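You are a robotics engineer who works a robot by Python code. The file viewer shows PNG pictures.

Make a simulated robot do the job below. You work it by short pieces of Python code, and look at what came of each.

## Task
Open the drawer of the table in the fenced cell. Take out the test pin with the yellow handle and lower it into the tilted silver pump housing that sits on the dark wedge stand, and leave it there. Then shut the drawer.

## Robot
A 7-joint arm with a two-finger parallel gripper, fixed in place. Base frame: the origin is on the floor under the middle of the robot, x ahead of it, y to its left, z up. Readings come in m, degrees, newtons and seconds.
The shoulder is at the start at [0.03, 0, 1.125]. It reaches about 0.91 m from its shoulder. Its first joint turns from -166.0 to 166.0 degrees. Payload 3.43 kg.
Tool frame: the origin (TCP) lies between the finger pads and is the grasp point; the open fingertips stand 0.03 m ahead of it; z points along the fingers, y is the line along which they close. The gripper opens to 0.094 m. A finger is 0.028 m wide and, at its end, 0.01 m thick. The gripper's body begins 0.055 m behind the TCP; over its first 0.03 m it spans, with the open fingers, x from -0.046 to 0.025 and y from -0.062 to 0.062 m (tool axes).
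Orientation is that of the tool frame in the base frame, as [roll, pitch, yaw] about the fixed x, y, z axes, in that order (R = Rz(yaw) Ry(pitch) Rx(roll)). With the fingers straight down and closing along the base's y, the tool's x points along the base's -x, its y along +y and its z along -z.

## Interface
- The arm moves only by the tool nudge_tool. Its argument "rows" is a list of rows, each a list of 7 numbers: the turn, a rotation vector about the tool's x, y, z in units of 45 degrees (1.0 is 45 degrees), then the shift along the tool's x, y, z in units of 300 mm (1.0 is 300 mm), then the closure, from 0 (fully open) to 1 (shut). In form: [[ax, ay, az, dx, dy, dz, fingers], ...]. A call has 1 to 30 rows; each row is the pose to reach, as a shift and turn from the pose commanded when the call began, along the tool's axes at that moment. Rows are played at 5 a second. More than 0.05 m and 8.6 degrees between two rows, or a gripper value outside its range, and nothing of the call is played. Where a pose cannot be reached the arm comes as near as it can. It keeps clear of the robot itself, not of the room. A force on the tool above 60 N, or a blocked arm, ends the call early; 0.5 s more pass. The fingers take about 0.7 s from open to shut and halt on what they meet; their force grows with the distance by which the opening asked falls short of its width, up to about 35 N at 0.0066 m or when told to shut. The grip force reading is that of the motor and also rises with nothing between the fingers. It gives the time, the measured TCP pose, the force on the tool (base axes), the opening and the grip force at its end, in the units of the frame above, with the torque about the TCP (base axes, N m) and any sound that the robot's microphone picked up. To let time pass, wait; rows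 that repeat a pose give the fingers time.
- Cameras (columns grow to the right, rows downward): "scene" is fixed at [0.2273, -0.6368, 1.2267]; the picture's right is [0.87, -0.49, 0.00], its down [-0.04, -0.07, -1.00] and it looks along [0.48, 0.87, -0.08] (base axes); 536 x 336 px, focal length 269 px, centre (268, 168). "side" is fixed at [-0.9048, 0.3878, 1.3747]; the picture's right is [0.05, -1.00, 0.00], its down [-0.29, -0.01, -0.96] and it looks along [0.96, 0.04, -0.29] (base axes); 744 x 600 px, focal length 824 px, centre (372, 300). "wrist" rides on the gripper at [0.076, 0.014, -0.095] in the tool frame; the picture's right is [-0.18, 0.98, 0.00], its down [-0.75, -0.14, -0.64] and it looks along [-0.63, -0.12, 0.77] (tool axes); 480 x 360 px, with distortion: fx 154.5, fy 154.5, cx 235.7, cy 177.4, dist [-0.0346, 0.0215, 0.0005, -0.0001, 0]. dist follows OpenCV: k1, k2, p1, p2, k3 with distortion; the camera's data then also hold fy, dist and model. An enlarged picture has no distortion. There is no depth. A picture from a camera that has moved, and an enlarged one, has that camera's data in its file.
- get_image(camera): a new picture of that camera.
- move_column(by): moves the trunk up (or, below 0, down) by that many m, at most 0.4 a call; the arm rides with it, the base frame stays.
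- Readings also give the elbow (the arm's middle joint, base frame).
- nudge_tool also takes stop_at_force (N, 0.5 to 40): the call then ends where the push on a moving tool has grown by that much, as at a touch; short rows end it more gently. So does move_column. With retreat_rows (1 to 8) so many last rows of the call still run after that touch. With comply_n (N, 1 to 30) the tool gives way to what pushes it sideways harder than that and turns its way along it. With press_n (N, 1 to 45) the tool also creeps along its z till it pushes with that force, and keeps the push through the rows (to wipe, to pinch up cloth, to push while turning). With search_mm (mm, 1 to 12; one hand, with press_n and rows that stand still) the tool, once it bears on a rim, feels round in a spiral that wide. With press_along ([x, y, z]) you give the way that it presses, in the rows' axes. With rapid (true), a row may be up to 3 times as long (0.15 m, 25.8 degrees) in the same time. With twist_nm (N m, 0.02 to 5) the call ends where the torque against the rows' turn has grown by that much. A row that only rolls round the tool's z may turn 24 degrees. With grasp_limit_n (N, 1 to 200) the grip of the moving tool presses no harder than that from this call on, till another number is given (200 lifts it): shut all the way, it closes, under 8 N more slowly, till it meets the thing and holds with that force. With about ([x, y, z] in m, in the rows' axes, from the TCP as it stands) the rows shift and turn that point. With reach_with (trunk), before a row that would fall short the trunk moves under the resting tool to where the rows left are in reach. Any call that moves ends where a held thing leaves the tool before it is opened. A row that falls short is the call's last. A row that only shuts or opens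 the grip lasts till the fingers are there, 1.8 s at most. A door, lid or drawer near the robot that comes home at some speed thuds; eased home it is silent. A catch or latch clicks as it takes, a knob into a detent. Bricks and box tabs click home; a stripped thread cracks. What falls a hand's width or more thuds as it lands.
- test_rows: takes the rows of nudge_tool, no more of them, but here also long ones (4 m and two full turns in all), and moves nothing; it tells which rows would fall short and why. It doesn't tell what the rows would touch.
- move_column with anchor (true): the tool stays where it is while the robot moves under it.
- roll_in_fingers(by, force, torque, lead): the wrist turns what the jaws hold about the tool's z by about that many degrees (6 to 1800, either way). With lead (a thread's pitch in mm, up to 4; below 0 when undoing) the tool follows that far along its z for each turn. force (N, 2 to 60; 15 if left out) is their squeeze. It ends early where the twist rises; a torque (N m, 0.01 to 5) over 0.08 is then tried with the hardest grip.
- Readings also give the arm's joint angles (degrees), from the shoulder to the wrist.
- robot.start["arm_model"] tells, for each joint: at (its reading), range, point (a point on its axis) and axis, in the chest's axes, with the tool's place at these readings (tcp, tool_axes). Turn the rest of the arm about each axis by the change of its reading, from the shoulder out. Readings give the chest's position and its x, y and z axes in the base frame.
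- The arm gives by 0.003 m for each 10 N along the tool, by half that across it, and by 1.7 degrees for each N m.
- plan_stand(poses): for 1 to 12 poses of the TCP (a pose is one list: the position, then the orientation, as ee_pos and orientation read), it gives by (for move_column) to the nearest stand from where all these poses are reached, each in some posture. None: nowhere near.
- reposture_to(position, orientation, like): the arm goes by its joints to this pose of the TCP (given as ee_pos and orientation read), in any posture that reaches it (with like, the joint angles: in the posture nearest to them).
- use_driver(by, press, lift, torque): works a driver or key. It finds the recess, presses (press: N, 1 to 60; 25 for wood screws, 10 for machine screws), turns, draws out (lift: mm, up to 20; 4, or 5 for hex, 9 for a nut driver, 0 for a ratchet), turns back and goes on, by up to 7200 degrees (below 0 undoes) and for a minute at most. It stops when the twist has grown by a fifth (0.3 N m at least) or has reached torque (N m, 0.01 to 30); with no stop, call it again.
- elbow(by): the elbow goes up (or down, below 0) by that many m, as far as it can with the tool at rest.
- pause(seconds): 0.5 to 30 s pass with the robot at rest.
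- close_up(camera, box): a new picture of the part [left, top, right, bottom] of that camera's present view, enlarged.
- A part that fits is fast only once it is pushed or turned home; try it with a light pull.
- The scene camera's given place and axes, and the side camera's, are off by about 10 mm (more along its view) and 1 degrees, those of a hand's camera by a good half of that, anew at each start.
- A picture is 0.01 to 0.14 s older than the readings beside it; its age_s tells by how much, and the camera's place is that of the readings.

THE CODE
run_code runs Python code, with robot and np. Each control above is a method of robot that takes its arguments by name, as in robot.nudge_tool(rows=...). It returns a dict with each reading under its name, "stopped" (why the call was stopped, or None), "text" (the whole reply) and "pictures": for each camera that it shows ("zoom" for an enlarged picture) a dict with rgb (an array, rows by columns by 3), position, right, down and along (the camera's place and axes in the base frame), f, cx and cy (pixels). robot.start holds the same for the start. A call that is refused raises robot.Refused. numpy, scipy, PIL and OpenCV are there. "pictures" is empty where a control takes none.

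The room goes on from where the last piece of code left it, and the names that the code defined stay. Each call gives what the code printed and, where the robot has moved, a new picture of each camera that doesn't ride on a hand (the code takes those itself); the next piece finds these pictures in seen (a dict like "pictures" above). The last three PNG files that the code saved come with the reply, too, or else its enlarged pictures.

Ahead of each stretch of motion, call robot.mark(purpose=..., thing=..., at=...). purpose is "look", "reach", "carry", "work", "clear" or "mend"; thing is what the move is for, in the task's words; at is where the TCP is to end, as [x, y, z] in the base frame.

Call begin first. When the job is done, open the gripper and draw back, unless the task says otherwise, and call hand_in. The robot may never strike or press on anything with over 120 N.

Request:
begin()

```text
The code runs in /workdir/runs/start0.
clock: 0.0
ee_pos: [0.2727, 0.3694, 1.2974]
orientation: [-180.0, -0.1, -180.0]
ft_force: [-0.7, 0.5, -0.6]
wrist_torque: [0.02, 0.0, 0.03]
finger_gap: 0.0942
grip_force: 0.1
joint angles: [-44.0, 11.0, 15.4, 81.1, -2.9, 88.2, 59.3]
elbow: [0.0996, 0.0785, 1.4752]
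trunk travel left (down, up): [-0.135, 0.455]
chest position: [-0.0004, 0.0011, 1.1243]
chest axes: [[1.0, -0.0002, -0.0001], [0.0002, 1.0, -0.0001], [0.0001, 0.0001, 1.0]]
at 0 s; pictures: scene, side
```

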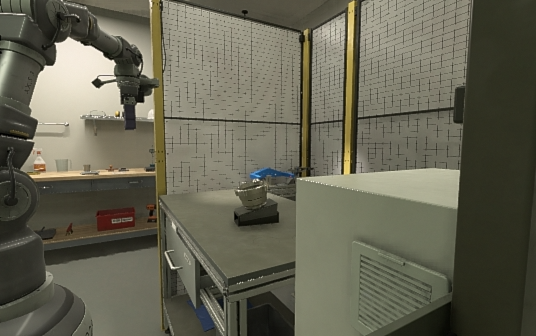

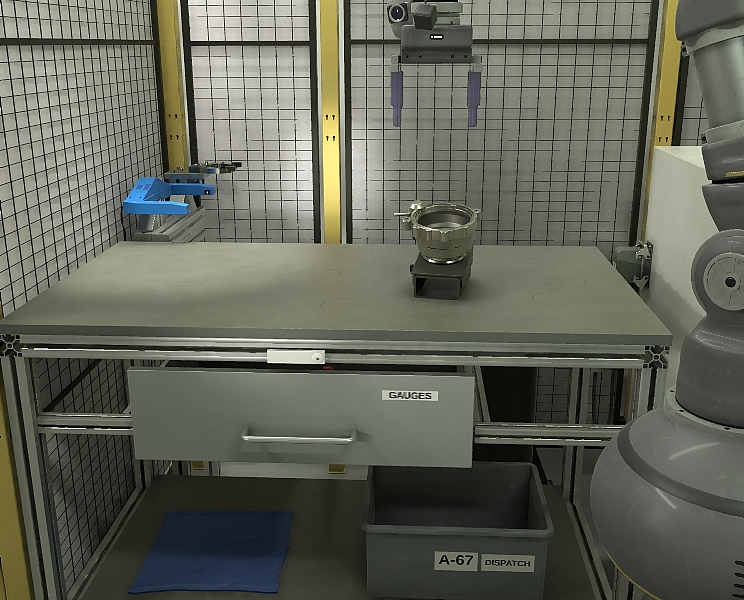

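```python
from PIL import Image
print(robot.start.keys())
print(robot.start['arm_model'])
for k,p in robot.start['pictures'].items():
    print(k,{a:b for a,b in p.items() if a!='rgb'})
def sv(p,name,s=1):
    im=Image.fromarray(np.asarray(p['rgb']).astype('uint8'))
    if s!=1: im=im.resize((int(im.width*s),int(im.height*s)),Image.LANCZOS)
    im.save(name)
r=robot.get_image(camera='wrist'); w0=r['pictures']['wrist']; print({a:b for a,b in w0.items() if a!='rgb'}); sv(w0,'w0.png',2)
r=robot.close_up(camera='side',box=[380,180,510,310]); z1=r['pictures']['zoom']; print({a:b for a,b in z1.items() if a!='rgb'},z1['rgb'].shape); sv(z1,'z1.png')
r=robot.close_up(camera='scene',box=[220,165,300,235]); z2=r['pictures']['zoom']; print({a:b for a,b in z2.items() if a!='rgb'},z2['rgb'].shape); sv(z2,'z2.png')
```

```text
dict_keys(['stopped', 'text', 'clock', 'ee_pos', 'orientation', 'ft_force', 'wrist_torque', 'finger_gap', 'grip_force', 'joint angles', 'elbow', 'trunk travel left (down, up)', 'chest position', 'chest axes', 'pictures', 'arm_model'])
{'at': [-44.02, 11.04, 15.43, 81.1, -2.91, 88.25, 59.27], 'range': [[-164.0, 164.0], [-84.0, 118.0], [-147.0, 147.0], [2.0, 147.0], [-164.0, 164.0], [-115.0, 115.0], [-172.0, 172.0]], 'point': [[0.0299, -0.0001, -0.1654], [0.0299, -0.0001, 0.0002], [0.0449, 0.0144, 0.1074], [0.0985, 0.0801, 0.3506], [0.1557, 0.1725, 0.3848], [0.2724, 0.3687, 0.3779], [0.2724, 0.3688, 0.3079]], 'axis': [[0.0001, 0.0001, -1.0], [-0.6949, 0.7191, 0.0], [0.1376, 0.1329, 0.9815], [-0.8576, 0.5118, 0.0509], [0.5109, 0.8591, -0.0303], [-0.8595, 0.5112, 0.0001], [0.0, 0.0003, -1.0]], 'slides': [False, False, False, False, False, False, False], 'tcp': [0.2725, 0.3688, 0.1729], 'tool_axes': [[-1.0, 0.0002, 0.0], [0.0002, 1.0, 0.0003], [0.0, 0.0003, -1.0]]}
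scene {'position': array([ 0.2273, -0.6368,  1.2267]), 'right': array([ 0.8741, -0.4857,  0.    ]), 'down': array([-0.0398, -0.0716, -0.9966]), 'along': array([ 0.4841,  0.8712, -0.0819]), 'f': 269.1, 'cx': 268.0, 'cy': 168.0, 'age_s': 0.041}
wrist {'position': array([0.1962, 0.3832, 1.3931]), 'right': array([1.846e-01, 9.828e-01, 6.000e-04]), 'down': array([ 0.7534, -0.1418,  0.6421]), 'along': array([ 0.6312, -0.1181, -0.7665]), 'f': 154.5, 'cx': 235.7, 'cy': 177.4, 'fy': 154.5, 'dist': array([-0.0346,  0.0215,  0.0005, -0.0001,  0.    ]), 'model': 'radial', 'age_s': 0.02}
side {'position': array([-0.9048,  0.3878,  1.3747]), 'right': array([ 0.0461, -0.9989,  0.    ]), 'down': array([-0.2883, -0.0133, -0.9575]), 'along': array([ 0.9564,  0.0441, -0.2886]), 'f': 824.2, 'cx': 372.0, 'cy': 300.0, 'age_s': 0.039}
{'position': array([0.1962, 0.3832, 1.3931]), 'right': array([1.846e-01, 9.828e-01, 6.000e-04]), 'down': array([ 0.7534, -0.1418,  0.6421]), 'along': array([ 0.6312, -0.1181, -0.7665]), 'f': 154.5, 'cx': 235.7, 'cy': 177.4, 'fy': 154.5, 'dist': array([-0.0346,  0.0215,  0.0005, -0.0001,  0.    ]), 'model': 'radial', 'age_s': 0.02}
{'position': array([-0.9048,  0.3878,  1.3747]), 'right': array([ 0.0461, -0.9989,  0.    ]), 'down': array([-0.2883, -0.0133, -0.9575]), 'along': array([ 0.9564,  0.0441, -0.2886]), 'f': 3804.2, 'cx': 35.1, 'cy': 553.8, 'age_s': 0.039} (600, 744, 3)
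{'position': array([ 0.2273, -0.6368,  1.2267]), 'right': array([ 0.8741, -0.4857,  0.    ]), 'down': array([-0.0398, -0.0716, -0.9966]), 'along': array([ 0.4841,  0.8712, -0.0819]), 'f': 1291.7, 'cx': 306.4, 'cy': 14.4, 'age_s': 0.041} (336, 536, 3)
at 0 s; pictures: w0.png, z1.png, z2.png
```

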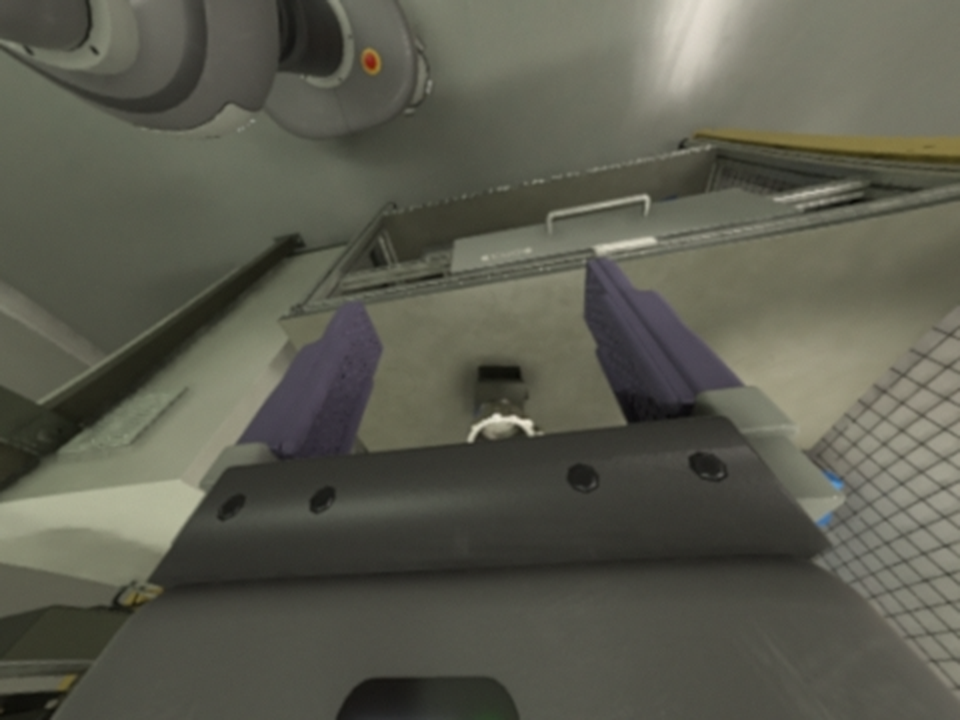

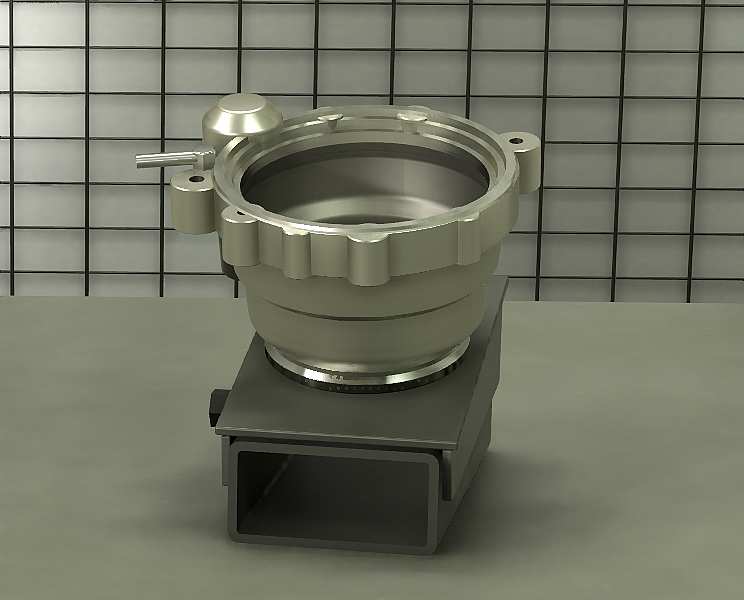

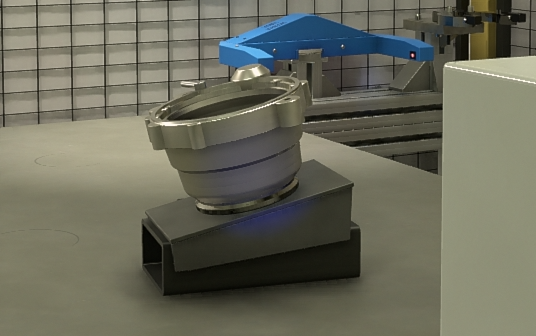

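```python
import cv2
from scipy.spatial.transform import Rotation as Rot
S0=robot.start['pictures']
def ray(p,u,v):
    if 'dist' in p and p.get('dist') is not None:
        K=np.array([[p['f'],0,p['cx']],[0,p.get('fy',p['f']),p['cy']],[0,0,1]])
        x,y=cv2.undistortPointsIter(np.array([[[u,v]]],float),K,np.array(p['dist'],float),None,None,(3,100,1e-9))[0,0]
    else:
        x=(u-p['cx'])/p['f'];y=(v-p['cy'])/p['f']
    d=np.array(p['along'])+x*np.array(p['right'])+y*np.array(p['down'])
    return np.array(p['position'],float),d/np.linalg.norm(d)
def tri(*rays):
    A=np.zeros((3,3));b=np.zeros(3)
    for o,d in rays:
        M=np.eye(3)-np.outer(d,d);A+=M;b+=M@o
    X=np.linalg.solve(A,b)
    return X,[float(np.linalg.norm(np.cross(X-o,d))) for o,d in rays]
def proj(p,X):
    d=np.array(X)-p['position']
    x=d@p['right']/(d@p['along']);y=d@p['down']/(d@p['along'])
    if p.get('dist') is not None:
        k1,k2,p1,p2,k3=p['dist'];r2=x*x+y*y;q=1+k1*r2+k2*r2*r2+k3*r2**3
        x,y=x*q+2*p1*x*y+p2*(r2+2*x*x),y*q+p1*(r2+2*y*y)+2*p2*x*y
    return np.array([p['cx']+p['f']*x,p['cy']+p['f']*y]).T
def onplane(r,n,c):
    o,d=r;n=np.array(n,float);return o+d*(c-o@n)/(d@n)
def cu(cam,box,name,s=1):
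    z=robot.close_up(camera=cam,box=box)['pictures']['zoom'];sv(z,name,s);return z
z3=cu('side',[220,330,400,475],'z3.png')
z4=cu('scene',[140,205,260,300],'z4.png',2)
z5=cu('wrist',[250,80,350,155],'z5.png',2)
np.set_printoptions(precision=4,suppress=True)
```

```text
at 0 s; pictures: z3.png, z4.png, z5.png
```

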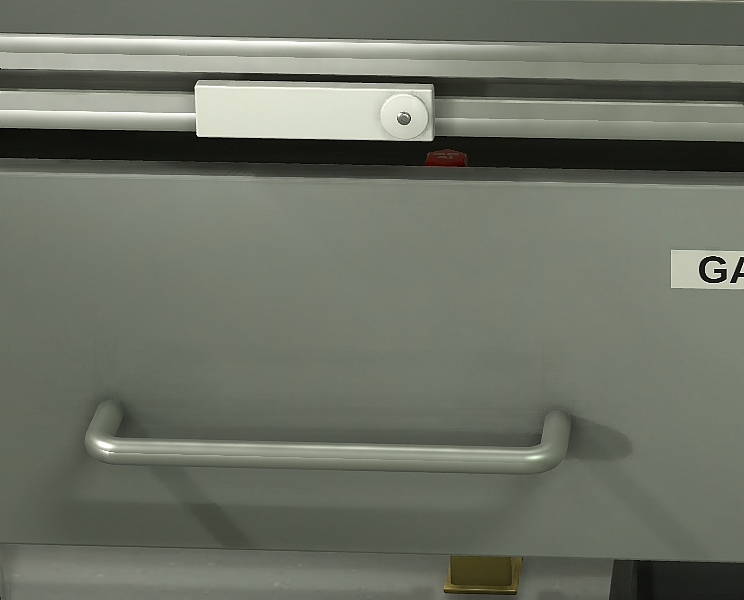

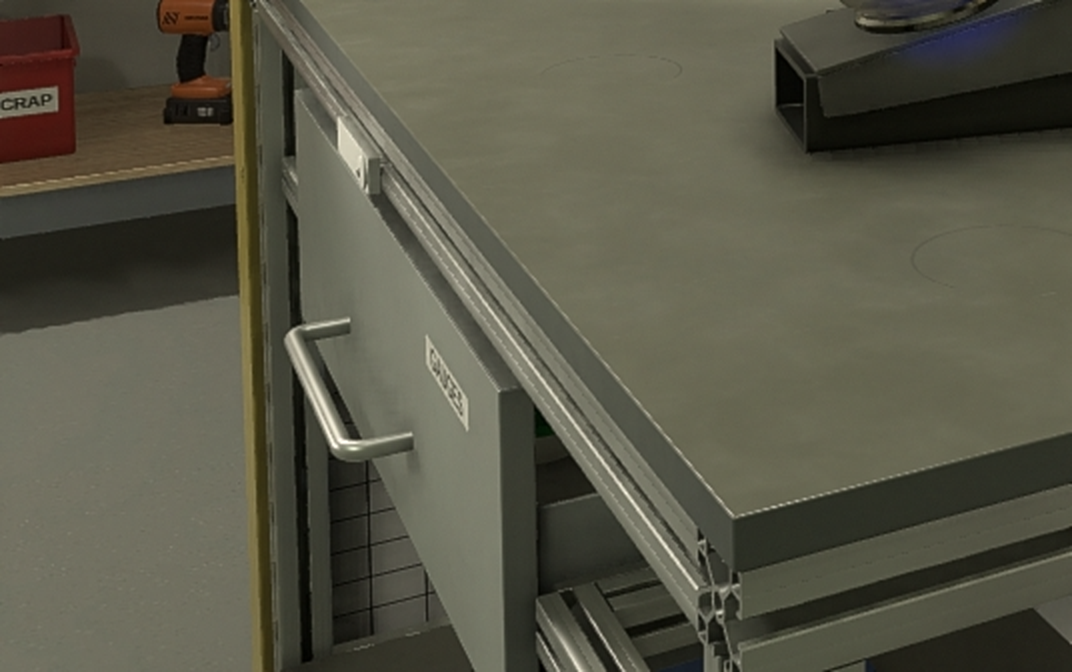

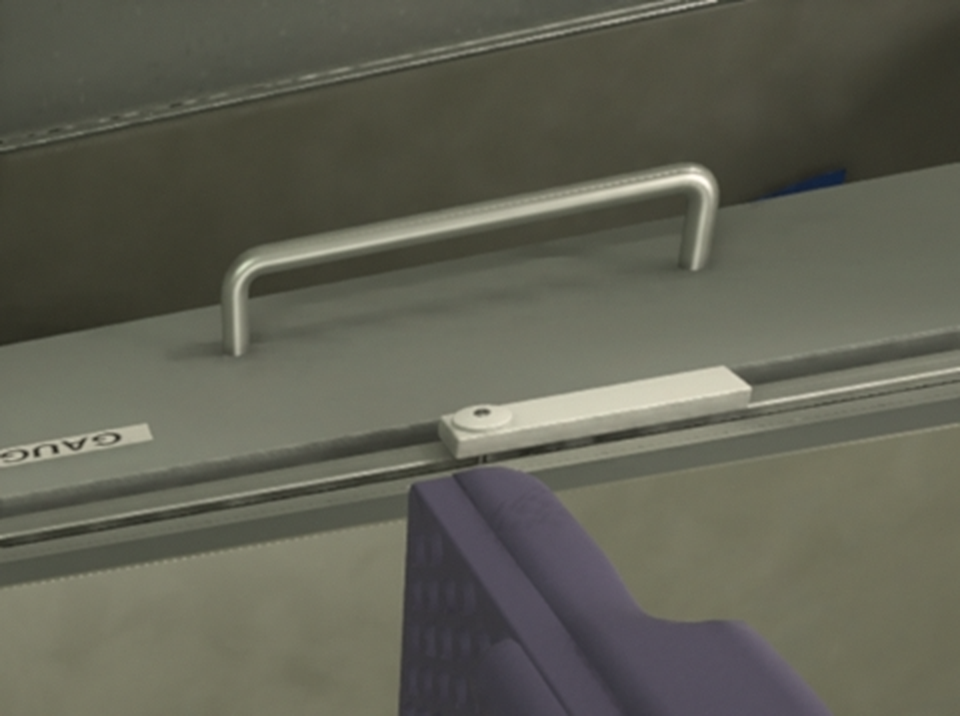

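```python
P={}
P['hR_base']=tri(ray(z3,557,420),ray(z4,412/2,441/2),ray(z5,236/2,350/2))
P['hL_base']=tri(ray(z3,112,410),ray(z4,349/2,325/2),ray(z5,692/2,264/2))
P['hR_c']=tri(ray(z3,550,461),ray(z4,342/2,453/2),ray(z5,233/2,262/2))
P['hL_c']=tri(ray(z3,96,450),ray(z4,290/2,334/2),ray(z5,707/2,172/2))
P['screw']=tri(ray(z3,404,118),ray(z4,359/2,171/2),ray(z5,482/2,412/2))
for k,v in P.items():print(k,v[0],np.array(v[1]))
z6=cu('side',[560,270,700,390],'z6.png')
z7=cu('wrist',[120,110,270,220],'z7.png',2)
z8=cu('wrist',[220,175,280,220],'z8.png',2)
```

```text
hR_base [0.4444 0.4933 0.7201] [0.0122 0.002  0.0131]
hL_base [0.4418 0.6872 0.7242] [0.0117 0.0026 0.0133]
hR_c [0.4051 0.4934 0.7209] [0.0119 0.0015 0.0125]
hL_c [0.4042 0.687  0.7246] [0.0121 0.0019 0.0133]
screw [0.4282 0.5544 0.8682] [0.0114 0.0009 0.0119]
at 0 s; pictures: z6.png, z7.png, z8.png
```

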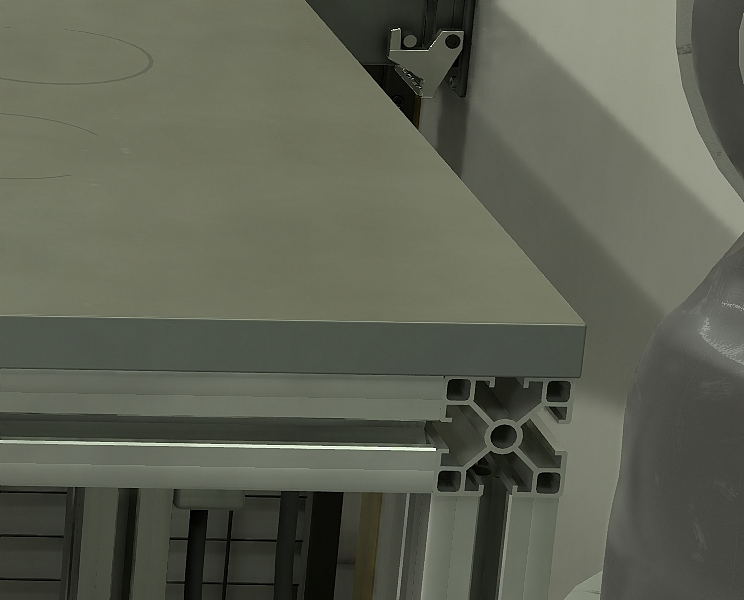

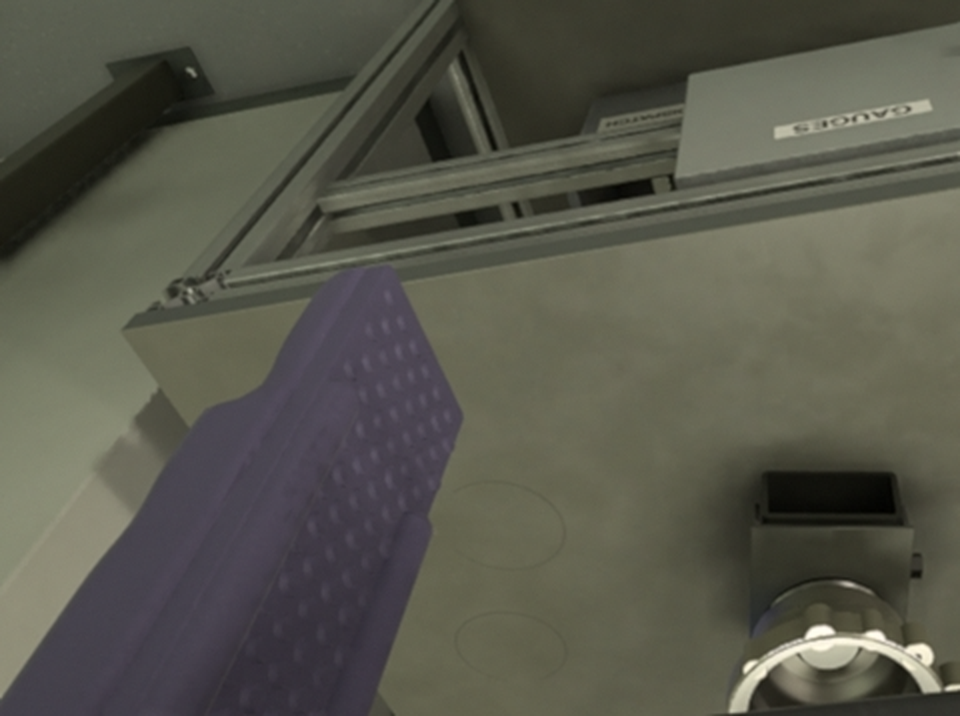

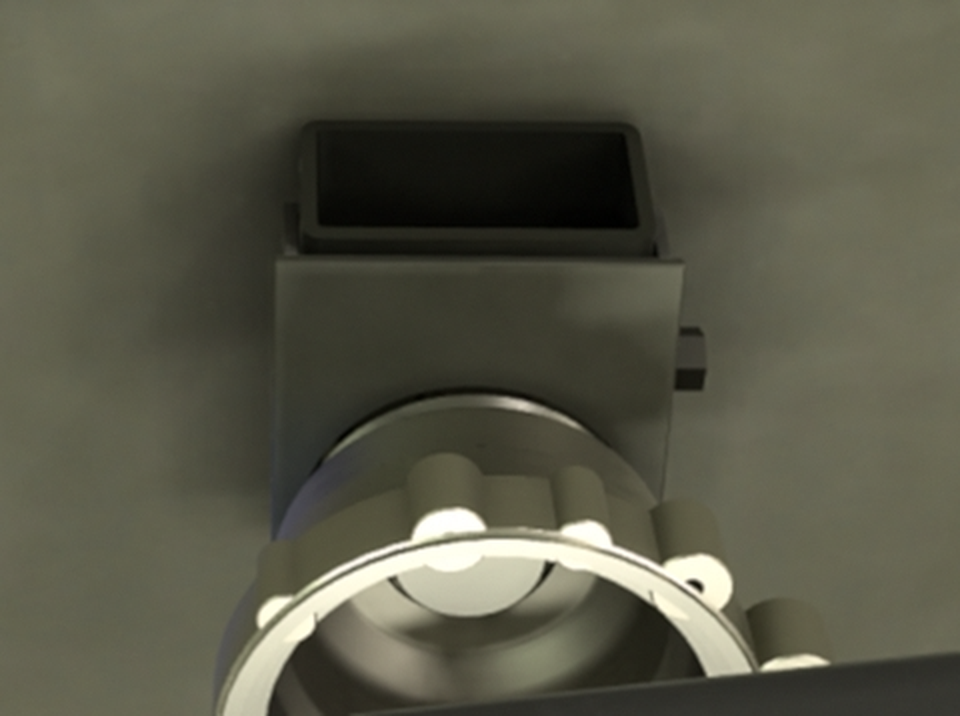

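```python
g1=cu('side',[360,0,520,135],'g1.png')
g2=cu('scene',[85,60,185,140],'g2.png',2)
g3=cu('scene',[230,175,286,229],'g3.png',2)
```

```text
at 0 s; pictures: g1.png, g2.png, g3.png
```

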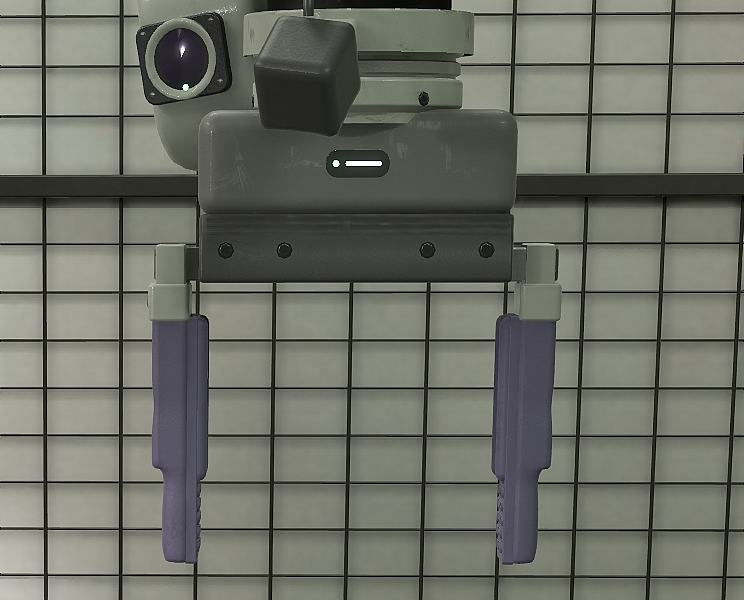

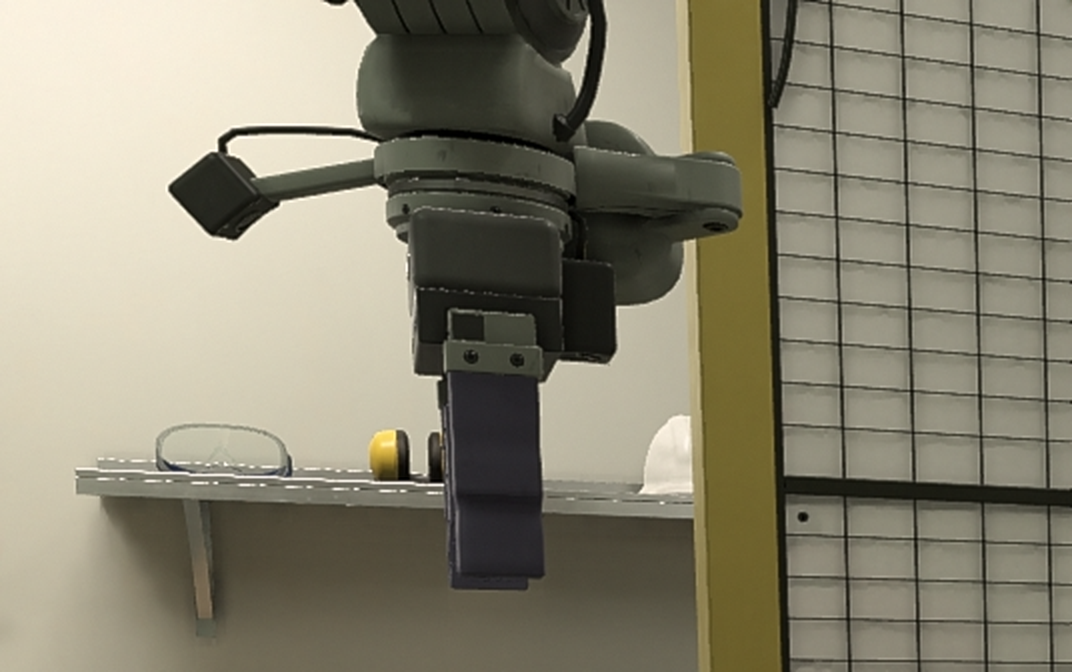

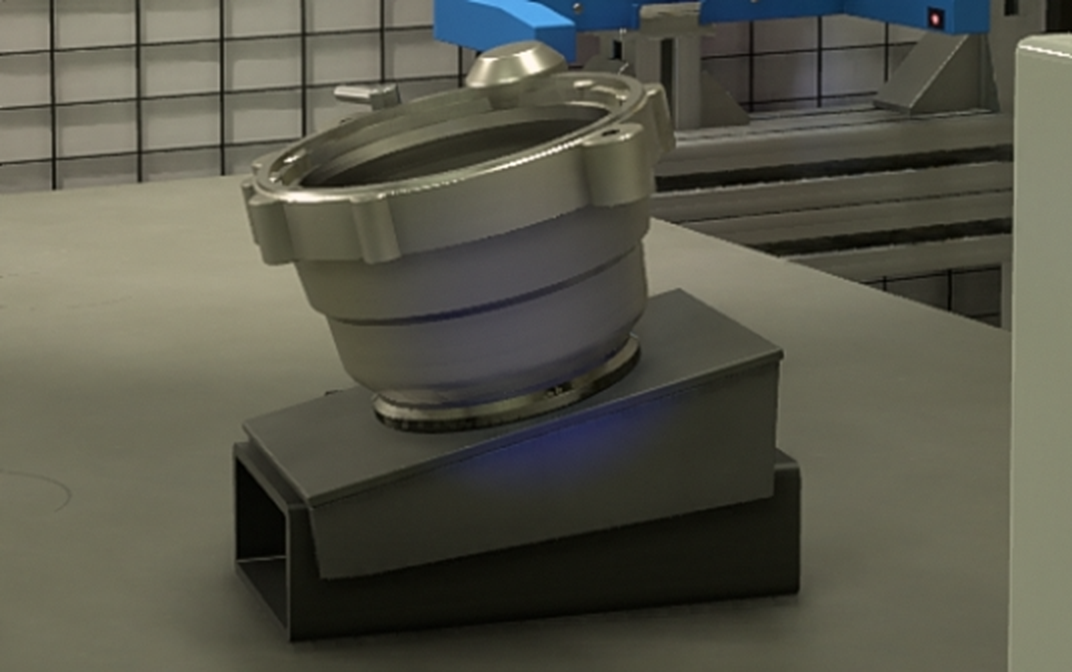

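```python
g4=cu('side',[365,360,495,475],'g4.png')
g5=cu('side',[0,225,200,480],'g5.png')
g6=cu('wrist',[340,55,480,160],'g6.png',2)
```

```text
at 0 s; pictures: g4.png, g5.png, g6.png
```

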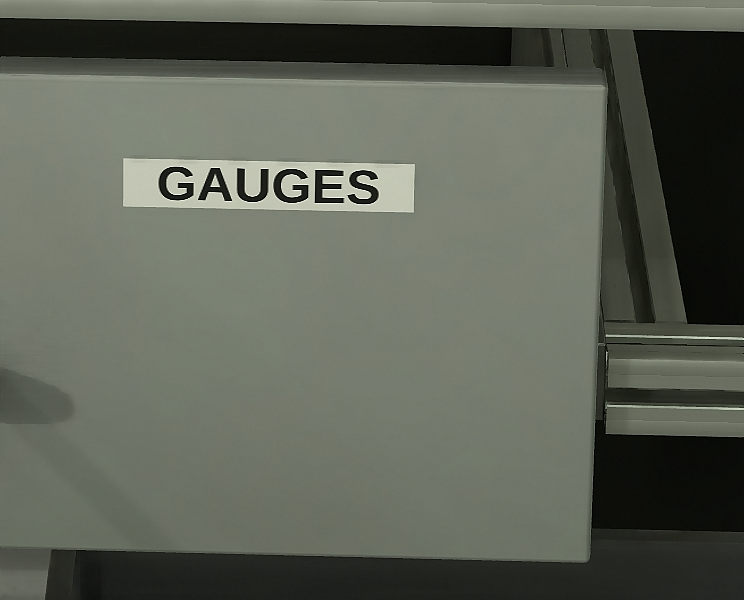

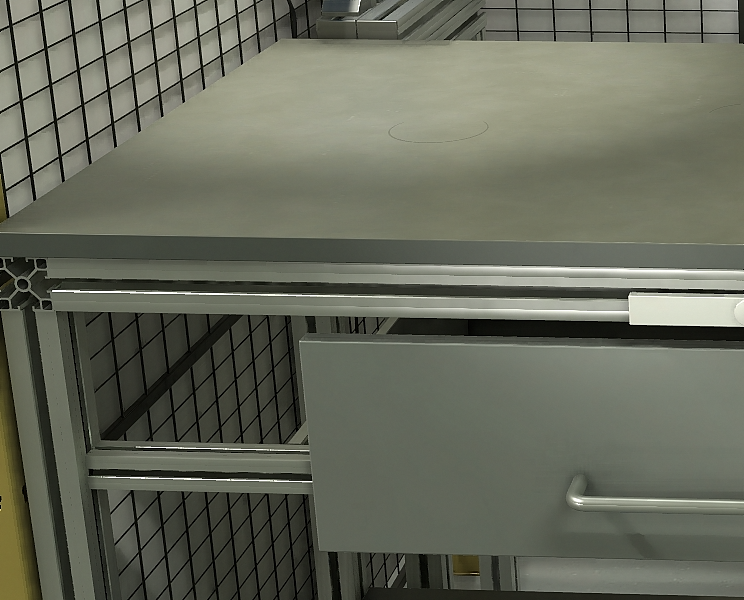

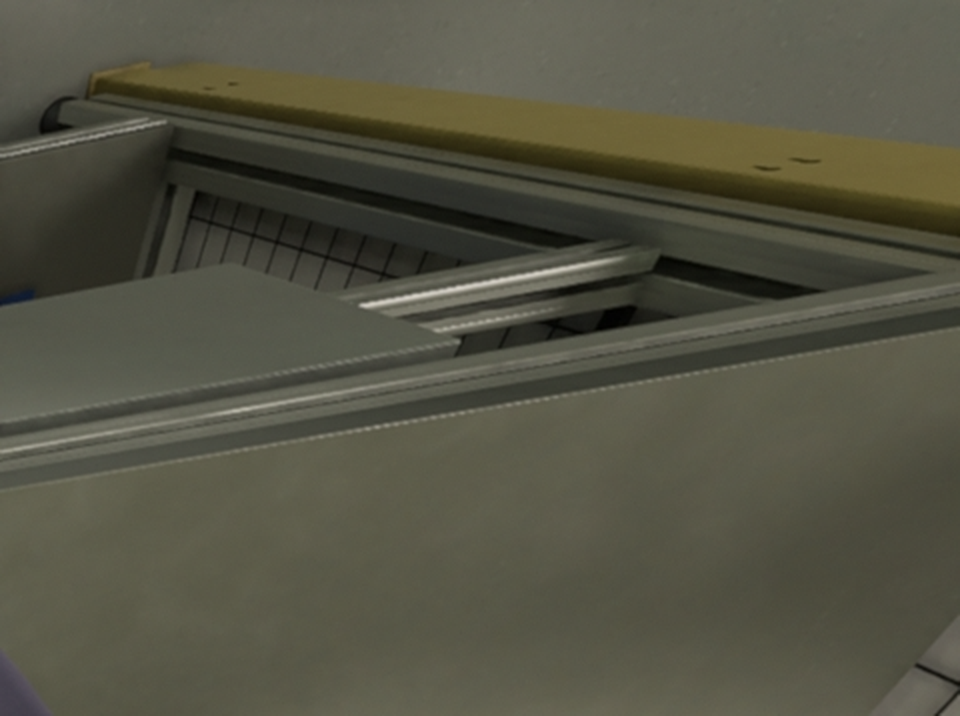

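```python
from scipy.optimize import least_squares
def pose(r): return np.array(r['ee_pos'],float),Rot.from_euler('xyz',r['orientation'],degrees=True).as_matrix()
T0=pose(robot.start)
def axes(p):
    M=np.array([p['right'],p['down'],p['along']],float).T
    u,s,vt=np.linalg.svd(M);return u@vt
# offsets in camera's own axes
CAL={c:np.zeros(6) for c in('scene','side','wrist')}
def fix(p,cam,cal=None):
    c=(cal or CAL)[cam];M=axes(p);q=dict(p)
    M2=M@Rot.from_rotvec(c[:3]).as_matrix()
    q['position']=np.array(p['position'])+M@c[3:];q['right'],q['down'],q['along']=M2.T
    return q
OBS=[] # (name,cam,pic,u,v,sigma px)
def ob(name,cam,pic,u,v,s=1,sig=1.5): OBS.append((name,cam,{a:b for a,b in pic.items() if a!='rgb'},u/s,v/s,sig))
KNOWN={}
def toolpt(name,T,x,sig=0.001): KNOWN[name]=(T[0]+T[1]@np.array(x),sig)
for n,a,b,c in [('hRb',(557,420),(412,441),(236,350)),('hLb',(112,410),(349,325),(692,264)),('screw',(404,118),(359,171),(482,412))]:
    ob(n,'side',z3,*a,sig=3);ob(n,'scene',z4,*b,2);ob(n,'wrist',z5,*c,2)
for n,a,b,c in [('hRc',(550,461),(342,453),(233,262)),('hLc',(96,450),(290,334),(707,172))]:
    ob(n,'side',z3,*a,sig=5);ob(n,'scene',z4,*b,2,3);ob(n,'wrist',z5,*c,2,3)
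ob('tabFR','side',z6,585,324);ob('tabFR','scene',z4,735,517,2,1);ob('tabFR','wrist',z7,123,329,2,1)
ob('wFL','side',z1,216,428);ob('wFL','scene',g3,243,424,2,1);ob('wFL','wrist',z8,684,263,2)
ob('wFR','side',z1,457,443);ob('wFR','scene',g3,309,498,2,1);ob('wFR','wrist',z8,277,262,2)
ob('wBR','side',z1,509,277);ob('wBR','scene',g3,783,350,2,1)
ob('dTR','side',g4,607,86);ob('dTR','scene',z4,500,391,2,1);ob('dTR','wrist',z7,675,178,2,1)
ob('dBR','side',g4,590,562);ob('dBR','wrist',z7,689,74,2,1)
ob('dTL','side',g5,299,341);ob('dTL','scene',z4,295,91,2,1.5);ob('dTL','wrist',g6,459,341,2,1)
ob('dBL','side',g5,318,550);ob('dBL','wrist',g6,231,263,2,1.5)
ob('labTL','side',g4,123,158);ob('labTL','scene',z4,426,335,2,1);ob('labTL','wrist',z7,932,113,2,1)
ob('labBR','side',g4,414,212);ob('labBR','scene',z4,469,432,2,1);ob('labBR','wrist',z7,774,126,2,1)
g=0.0471
toolpt('f0Ln',T0,[0.014,g,0.03]);toolpt('f0Rn',T0,[0.014,-g,0.03]);toolpt('f0Rf',T0,[-0.014,-g,0.03]);toolpt('f0Lm',T0,[0,g+0.007,0.03]);toolpt('f0Rm',T0,[0,-g-0.003,0.03])
ob('f0Ln','side',g1,195,563,1,2);ob('f0Rn','side',g1,503,563,1,2)
ob('f0Rm','scene',g2,496,578,2,1);ob('f0Lm','scene',g2,489.5,589,2,1)
ob('f0Rn','wrist',z7,388,266,2,3);ob('f0Rf','wrist',z7,463,417,2,3);ob('f0Ln','wrist',z5,412,485,2,4)
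CONS=[lambda X:(X['dTR'][2]-X['dTL'][2])/0.0005,lambda X:(X['dBR'][2]-X['dBL'][2])/0.0005,lambda X:(X['hRb'][2]-X['hLb'][2])/0.0005,
      lambda X:(X['dTR'][:2]-X['dBR'][:2])/0.0005,lambda X:(X['dTL'][:2]-X['dBL'][:2])/0.0005]
PTS={}
def bundle(verbose=True):
    names=sorted({o[0] for o in OBS});cams=['scene','side','wrist']
    x0=[CAL[c] for c in cams]
    for n in names:
        if n in KNOWN:x0.append(KNOWN[n][0])
        elif n in PTS:x0.append(PTS[n])
        else:x0.append(tri(*[ray(fix(o[2],o[1]),o[3],o[4]) for o in OBS if o[0]==n])[0])
    x0=np.concatenate(x0)
    def un(x):return {c:x[6*i:6*i+6] for i,c in enumerate(cams)},{n:x[18+3*i:21+3*i] for i,n in enumerate(names)}
    def f(x):
        cal,X=un(x);r=[]
        for n,c,p,u,v,s in OBS:r.append((proj(fix(p,c,cal),X[n])-[u,v])/s)
        for c in cams:
            k=0.6 if c=='wrist' else 1
            r.append(cal[c]/(k*np.array([.012,.012,.012,.007,.007,.012])))
        for n in names:
            if n in KNOWN:r.append((X[n]-KNOWN[n][0])/KNOWN[n][1])
        for c in CONS:r.append(np.atleast_1d(c(X)))
        return np.concatenate(r)
    s=least_squares(f,x0,x_scale=0.01,loss='soft_l1',f_scale=2)
    cal,X=un(s.x);CAL.update(cal);PTS.update(X)
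    C=np.sqrt(np.diag(np.linalg.pinv(s.jac.T@s.jac)));cs,Xs=un(C)
    if verbose:
        for c in cams:print(c,np.degrees(cal[c][:3]),cal[c][3:]*1000,'+-',np.degrees(cs[c][:3]).round(2),(cs[c][3:]*1000).round(1))
        for n in names:print(n,X[n],(Xs[n]*1000).round(1),[ (o[1][:2],(s.fun[2*i:2*i+2]*o[5]).round(1).tolist()) for i,o in enumerate(OBS) if o[0]==n])
    print('cost',s.cost)
bundle()
```

```text
scene [-0.2354  0.2852 -0.1729] [0.6473 6.929  8.4189] +- [0.17 0.24 0.22] [4.6 2.6 6.6]
side [-0.3704 -0.7886 -0.0675] [ 1.0535 -0.1838  1.4422] +- [0.22 0.23 0.11] [4.8 4.7 7.9]
wrist [-0.2152 -0.4623 -0.2357] [ 0.5621 -1.5419  9.2278] +- [0.22 0.18 0.2 ] [0.9 1.  1.3]
dBL [0.4546 0.9135 0.6364] [3.5 4.6 4.7] [('si', [0.9, 0.7]), ('wr', [0.0, -0.3])]
dBR [0.4557 0.2873 0.6363] [2.5 1.7 4.7] [('si', [-0.3, -0.3]), ('wr', [-0.2, 0.0])]
dTL [0.4545 0.9134 0.8157] [3.5 4.6 3.4] [('si', [-0.3, -0.1]), ('sc', [-0.2, -0.1]), ('wr', [0.3, 0.3])]
dTR [0.4558 0.2873 0.8158] [2.4 1.6 3.4] [('si', [-0.0, 0.3]), ('sc', [0.1, -0.0]), ('wr', [-0.3, -0.1])]
f0Lm [0.2732 0.4235 1.2677] [0.9 1.  0.8] [('sc', [-0.4, 0.3])]
f0Ln [0.2587 0.4173 1.2673] [0.8 0.8 0.8] [('si', [0.3, -0.3]), ('wr', [-1.4, -0.3])]
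f0Rf [0.2864 0.322  1.2674] [0.9 0.8 0.9] [('wr', [1.0, 0.2])]
f0Rm [0.272  0.3193 1.2673] [0.9 1.  0.8] [('sc', [0.4, -0.1])]
f0Rn [0.2588 0.3219 1.2675] [0.8 0.8 0.8] [('si', [0.1, -0.3]), ('wr', [1.2, -1.0])]
hLb [0.454  0.6994 0.7035] [3.2 3.2 4.3] [('si', [-0.7, 0.7]), ('sc', [-0.2, 0.0]), ('wr', [-0.3, 0.3])]
hLc [0.4158 0.6987 0.704 ] [3.7 3.6 4.8] [('si', [-1.2, -1.1]), ('sc', [-0.1, 0.7]), ('wr', [-0.7, -0.1])]
hRb [0.4548 0.5009 0.7034] [3.  2.2 4.3] [('si', [0.7, 0.8]), ('sc', [-0.3, -0.8]), ('wr', [0.1, 0.3])]
hRc [0.4154 0.5009 0.7039] [3.4 2.6 4.7] [('si', [0.6, -0.2]), ('sc', [0.2, 0.2]), ('wr', [0.5, -0.2])]
labBR [0.4544 0.3515 0.7687] [2.6 1.6 3.7] [('si', [0.0, -0.1]), ('sc', [-0.3, 0.2]), ('wr', [0.1, 0.5])]
labTL [0.4553 0.4511 0.786 ] [2.6 1.7 3.6] [('si', [0.2, 0.1]), ('sc', [0.7, -0.4]), ('wr', [0.2, -0.9])]
screw [0.4393 0.5639 0.8511] [2.6 2.2 3.4] [('si', [-0.3, -0.8]), ('sc', [-0.6, 0.8]), ('wr', [-0.0, 0.3])]
tabFR [ 0.4522 -0.0451  0.9012] [2.5 3.1 2.9] [('si', [-0.2, 0.3]), ('sc', [-0.2, 0.1]), ('wr', [-0.3, 0.8])]
wBR [0.7859 0.2742 0.9867] [4.  2.5 3.1] [('si', [-0.0, -0.1]), ('sc', [-0.0, 0.1])]
wFL [0.6528 0.4041 0.9504] [3.2 1.9 2.9] [('si', [0.2, 0.2]), ('sc', [0.0, -0.1]), ('wr', [0.2, -0.1])]
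wFR [0.6335 0.3036 0.9508] [2.9 1.9 2.9] [('si', [-0.1, -0.4]), ('sc', [0.2, 0.0]), ('wr', [-0.1, -0.5])]
cost 7.804360074168327
at 0 s; pictures: none, as the robot has not moved
```

```python
h1=cu('side',[265,335,390,400],'h1.png')
h2=cu('scene',[180,240,240,296],'h2.png',2)
h3=cu('side',[500,150,744,600],'h3.png')
```

```text
at 0 s; pictures: h1.png, h2.png, h3.png
```

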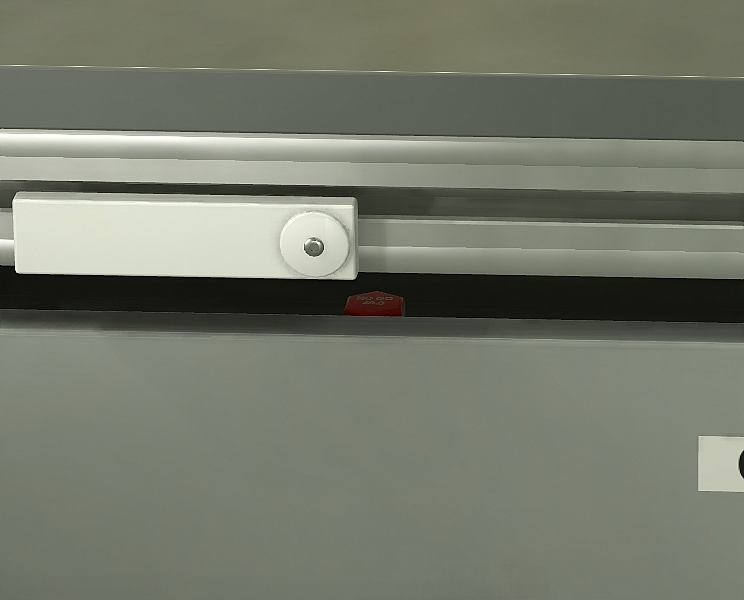

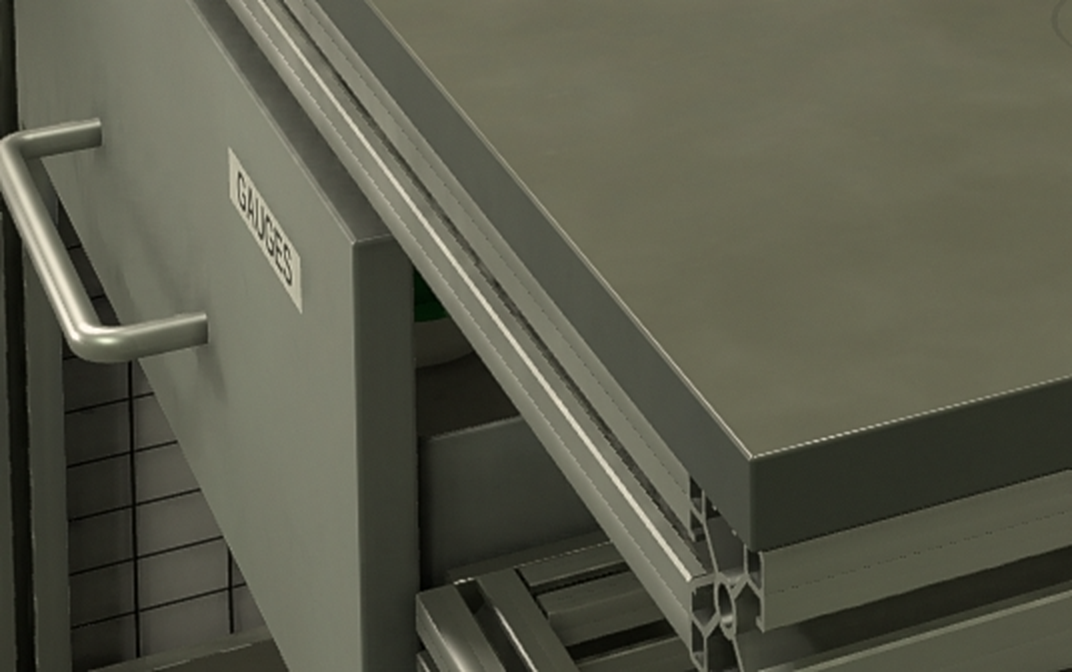

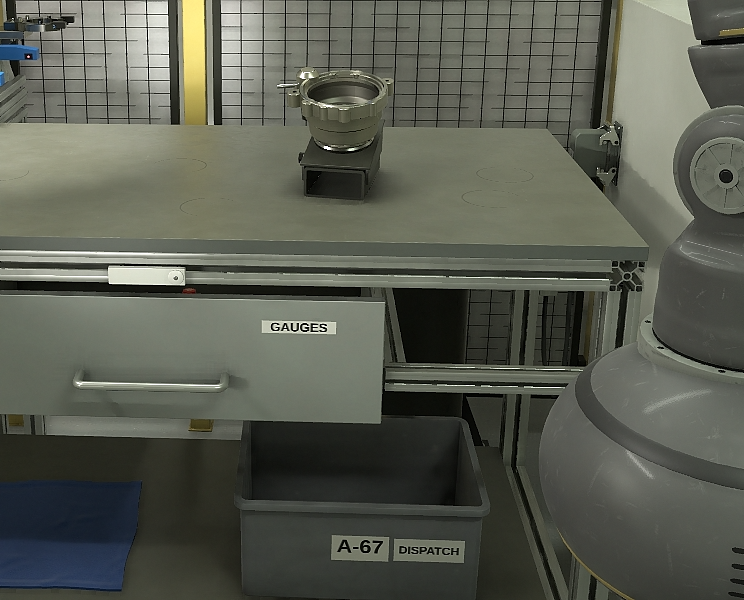

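```python
AM=robot.start['arm_model']
qa=np.array(AM['at']);AP=np.array(AM['point']);AX=np.array(AM['axis']);AX/=np.linalg.norm(AX,axis=1)[:,None];RG=np.array(AM['range'])
TA=np.array(AM['tool_axes']).T
def fk(q,ch=1.1243):
    R=np.eye(3);t=np.zeros(3);pts=[]
    for i in range(7):
        pts.append(R@AP[i]+t)
        Ri=Rot.from_rotvec(AX[i]*np.radians(q[i]-qa[i])).as_matrix()
        t=t+R@(AP[i]-Ri@AP[i]);R=R@Ri
    c=np.array([-0.0004,0.0011,ch])
    return R@np.array(AM['tcp'])+t+c,R@TA,np.array(pts)+c
def ik(p,R,q0,ch,w=0.002):
    def f(q):
        a,b,_=fk(q,ch)
        return np.r_[(a-p)*1000,np.degrees(Rot.from_matrix(b.T@R).as_rotvec())*3,(q-q0)*w*10]
    s=least_squares(f,np.clip(q0,RG[:,0]+1e-3,RG[:,1]-1e-3),bounds=(RG[:,0],RG[:,1]))
    return s.x,np.linalg.norm(s.fun[:6])
def frame(z,x):
    z=np.array(z,float);z/=np.linalg.norm(z);x=np.array(x,float);x-=z*(x@z);x/=np.linalg.norm(x)
    return np.array([x,np.cross(z,x),z]).T
def eul(R):return Rot.from_matrix(R).as_euler('xyz',degrees=True)
def row(Tc,p,R,g):
    return [*(np.degrees(Rot.from_matrix(Tc[1].T@R).as_rotvec())/45),*(Tc[1].T@(np.array(p)-Tc[0])/0.3),g]
for tilt in (20,35,45,55):
  for sx in (1,-1):
    t=np.radians(tilt);R=frame([np.cos(t),0,-np.sin(t)],[0,sx,0])
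    ps=[[0.414,0.59,0.704],[0.25,0.59,0.704],[0.08,0.59,0.704]]
    print(tilt,sx,robot.plan_stand(poses=[[*p,*eul(R)] for p in ps])['text'][:200])
    q=qa.copy()
    for s in np.linspace(0,1,12)[1:]:
        Ri=T0[1]@Rot.from_rotvec(Rot.from_matrix(T0[1].T@R).as_rotvec()*s).as_matrix()
        q,e=ik(T0[0]*(1-s)+s*np.array([0.33,0.59,0.77]),Ri,q,1.0)
    for p in ps:
        q,e=ik(np.array(p),R,q,1.0);print('   ',q.round(0),round(e,1),fk(q,1.0)[2][3])
```

```text
20 1 by: None
    [ -99.  117. -100.   53.   48.   46.  172.] 0.0 [0.0159 0.3297 0.8399]
    [-121.  118.  -96.   66.   49.   55.  172.] 4.1 [-0.1048  0.2974  0.8327]
    [-136.  118.  -99.   65.   53.   71.  172.] 19.2 [-0.1767  0.254   0.8347]
20 -1 by: None
    [-72.  84.  -1.  53. -88.  63.  44.] 0.0 [0.1408 0.3496 0.9979]
    [-85.  80.   3.  65. -83.  74.  53.] 0.0 [0.0567 0.365  1.0265]
    [-99.  83.  10.  59. -76.  88.  54.] 0.0 [-0.0322  0.3616  1.0101]
35 1 by: -0.1
    [-95.  96. -66.  56.  19.  36. 172.] 0.0 [0.0301 0.3634 0.949 ]
    [-118.   98.  -72.   70.   33.   44.  172.] 0.0 [-0.1073  0.3342  0.9353]
    [-135.  111.  -92.   67.   55.   68.  172.] 0.0 [-0.1833  0.2696  0.8716]
35 -1 by: -0.1
    [-68.  79.   4.  56. -79.  54.  34.] 0.0 [0.1633 0.34   1.0337]
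    [-81.  74.   6.  70. -76.  63.  47.] 0.0 [0.08   0.3573 1.0669]
    [-95.  75.  12.  67. -70.  76.  52.] 0.0 [-0.0085  0.3605  1.0569]
45 1 by: -0.1
    [-88.  86. -48.  56.   6.  36. 171.] 0.0 [0.0694 0.3648 1.0028]
    [-112.   86.  -58.   71.   21.   39.  172.] 0.0 [-0.0774  0.351   1.0034]
    [-132.   96.  -74.   70.   44.   58.  172.] 0.0 [-0.1874  0.2913  0.9492]
45 -1 by: -0.1
    [-64.  77.   7.  56. -70.  51.  24.] 0.0 [0.1816 0.3305 1.0474]
    [-78.  71.   8.  71. -70.  57.  41.] 0.0 [0.0987 0.3498 1.0868]
    [-92.  71.  13.  70. -65.  68.  49.] 0.0 [0.0099 0.3571 1.0824]
55 1 by: -0.1
    [-79.  79. -32.  53.  -4.  39. 168.] 0.0 [0.1183 0.3542 1.0361]
    [-103.   77.  -43.   72.   11.   37.  172.] 0.0 [-0.0284  0.3578  1.0575]
    [-127.   84.  -59.   73.   34.   50.  172.] 0.0 [-0.1622  0.3122  1.0187]
55 -1 by: -0.1
    [-60.  76.  12.  53. -60.  50.  12.] 0.0 [0.2014 0.3199 1.0519]
    [-74.  68.  11.  72. -62.  52.  33.] 0.0 [0.1198 0.3412 1.1005]
    [-88.  68.  14.  73. -58.  60.  44.] 0.0 [0.03   0.3523 1.1027]
at 0 s; pictures: scene, side
```

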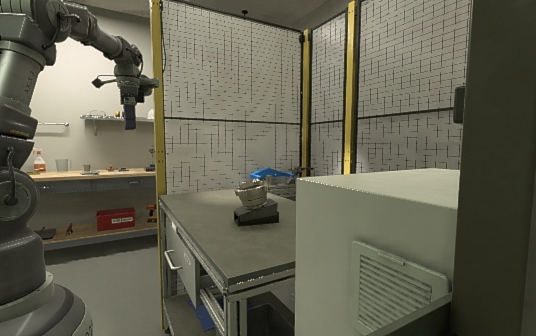

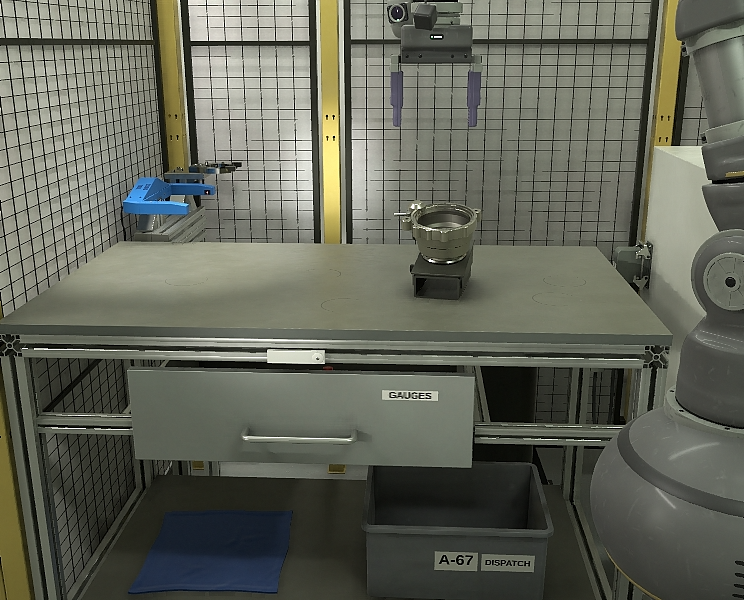

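```python
from scipy.interpolate import CubicSpline,PchipInterpolator
from scipy.spatial.transform import Slerp
LAST=robot.start
def show(r):
    global LAST;LAST=r
    print({k:r[k] for k in r if k in('stopped','clock','ee_pos','orientation','ft_force','wrist_torque','finger_gap','grip_force','joint angles','elbow','chest position')})
    ex=[l for l in r['text'].split('\n') if l.split(':')[0] not in r]
    if ex:print(ex)
    for k in r:
        if k not in robot.start:print(k,r[k])
def ease(n,a=0.3):
    t=np.linspace(0,1,2001);v=np.minimum(1,np.minimum(t,1-t)/a);v=np.sin(v*np.pi/2)**2
    s=np.cumsum(v);s/=s[-1];return np.interp(np.arange(1,n+1)/n,t,s)
def bez(P,s):
    P=[np.array(p,float) for p in P]
    while len(P)>1:P=[a*(1-s)+b*s for a,b in zip(P,P[1:])]
    return P[0]
def path(T,ctrl,R,n,g0,g1,a=0.3,rs=(0,1),gs=(0,1)):
    C=[T[0]]+list(ctrl);u=np.linspace(0,1,300);pp=np.array([bez(C,x) for x in u])
    L=np.r_[0,np.cumsum(np.linalg.norm(np.diff(pp,axis=0),axis=1))]+u*1e-9
    rv=Rot.from_matrix(T[1].T@R).as_rotvec();out=[]
    for s in ease(n,a):
        p=bez(C,np.interp(s*L[-1],L,u));k=np.clip((s-rs[0])/(rs[1]-rs[0]),0,1);kg=np.clip((s-gs[0])/(gs[1]-gs[0]),0,1)
        out.append((p,T[1]@Rot.from_rotvec(rv*k).as_matrix(),g0+(g1-g0)*kg))
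    return out
def mkrows(T,pl):
    ps=[T[0]]+[p[0] for p in pl];Rs=[T[1]]+[p[1] for p in pl]
    print('rows',len(pl),'max step',max(np.linalg.norm(a-b) for a,b in zip(ps,ps[1:])).round(4),max(np.degrees(Rot.from_matrix(a.T@b).magnitude()) for a,b in zip(Rs,Rs[1:])).round(2))
    return [[float(x) for x in row(T,*p)] for p in pl]
def clo(gap):return 1-gap/0.0942
t=np.radians(40);RH=frame([np.cos(t),0,-np.sin(t)],[0,-1,0])
BAR=np.array([0.414,0.595,0.704])
pre=BAR-RH[:,2]*0.065
robot.mark(purpose='reach',thing='drawer handle',at=pre.tolist())
show(robot.move_column(by=-0.12))
T=pose(LAST)
rows=mkrows(T,path(T,[pre-RH[:,2]*0.12,pre],RH,20,0,clo(0.036)))
tr=robot.test_rows(rows=rows);print(tr['text'])
```

```text
{'stopped': None, 'clock': 2.0, 'ee_pos': [0.2739, 0.3688, 1.177], 'orientation': [-180.0, -0.1, -180.0], 'ft_force': [0.0, 0.4, 0.5], 'wrist_torque': [-0.04, -0.01, 0.01], 'finger_gap': 0.0942, 'grip_force': 0.0, 'joint angles': [-44.0, 11.1, 15.4, 81.0, -2.9, 88.4, 59.3], 'elbow': [0.1, 0.0807, 1.3579], 'chest position': [0.0006, -0.0002, 1.005]}
rows 20 max step 0.0363 7.17
every row is in reach
at 2 s; pictures: scene, side
```

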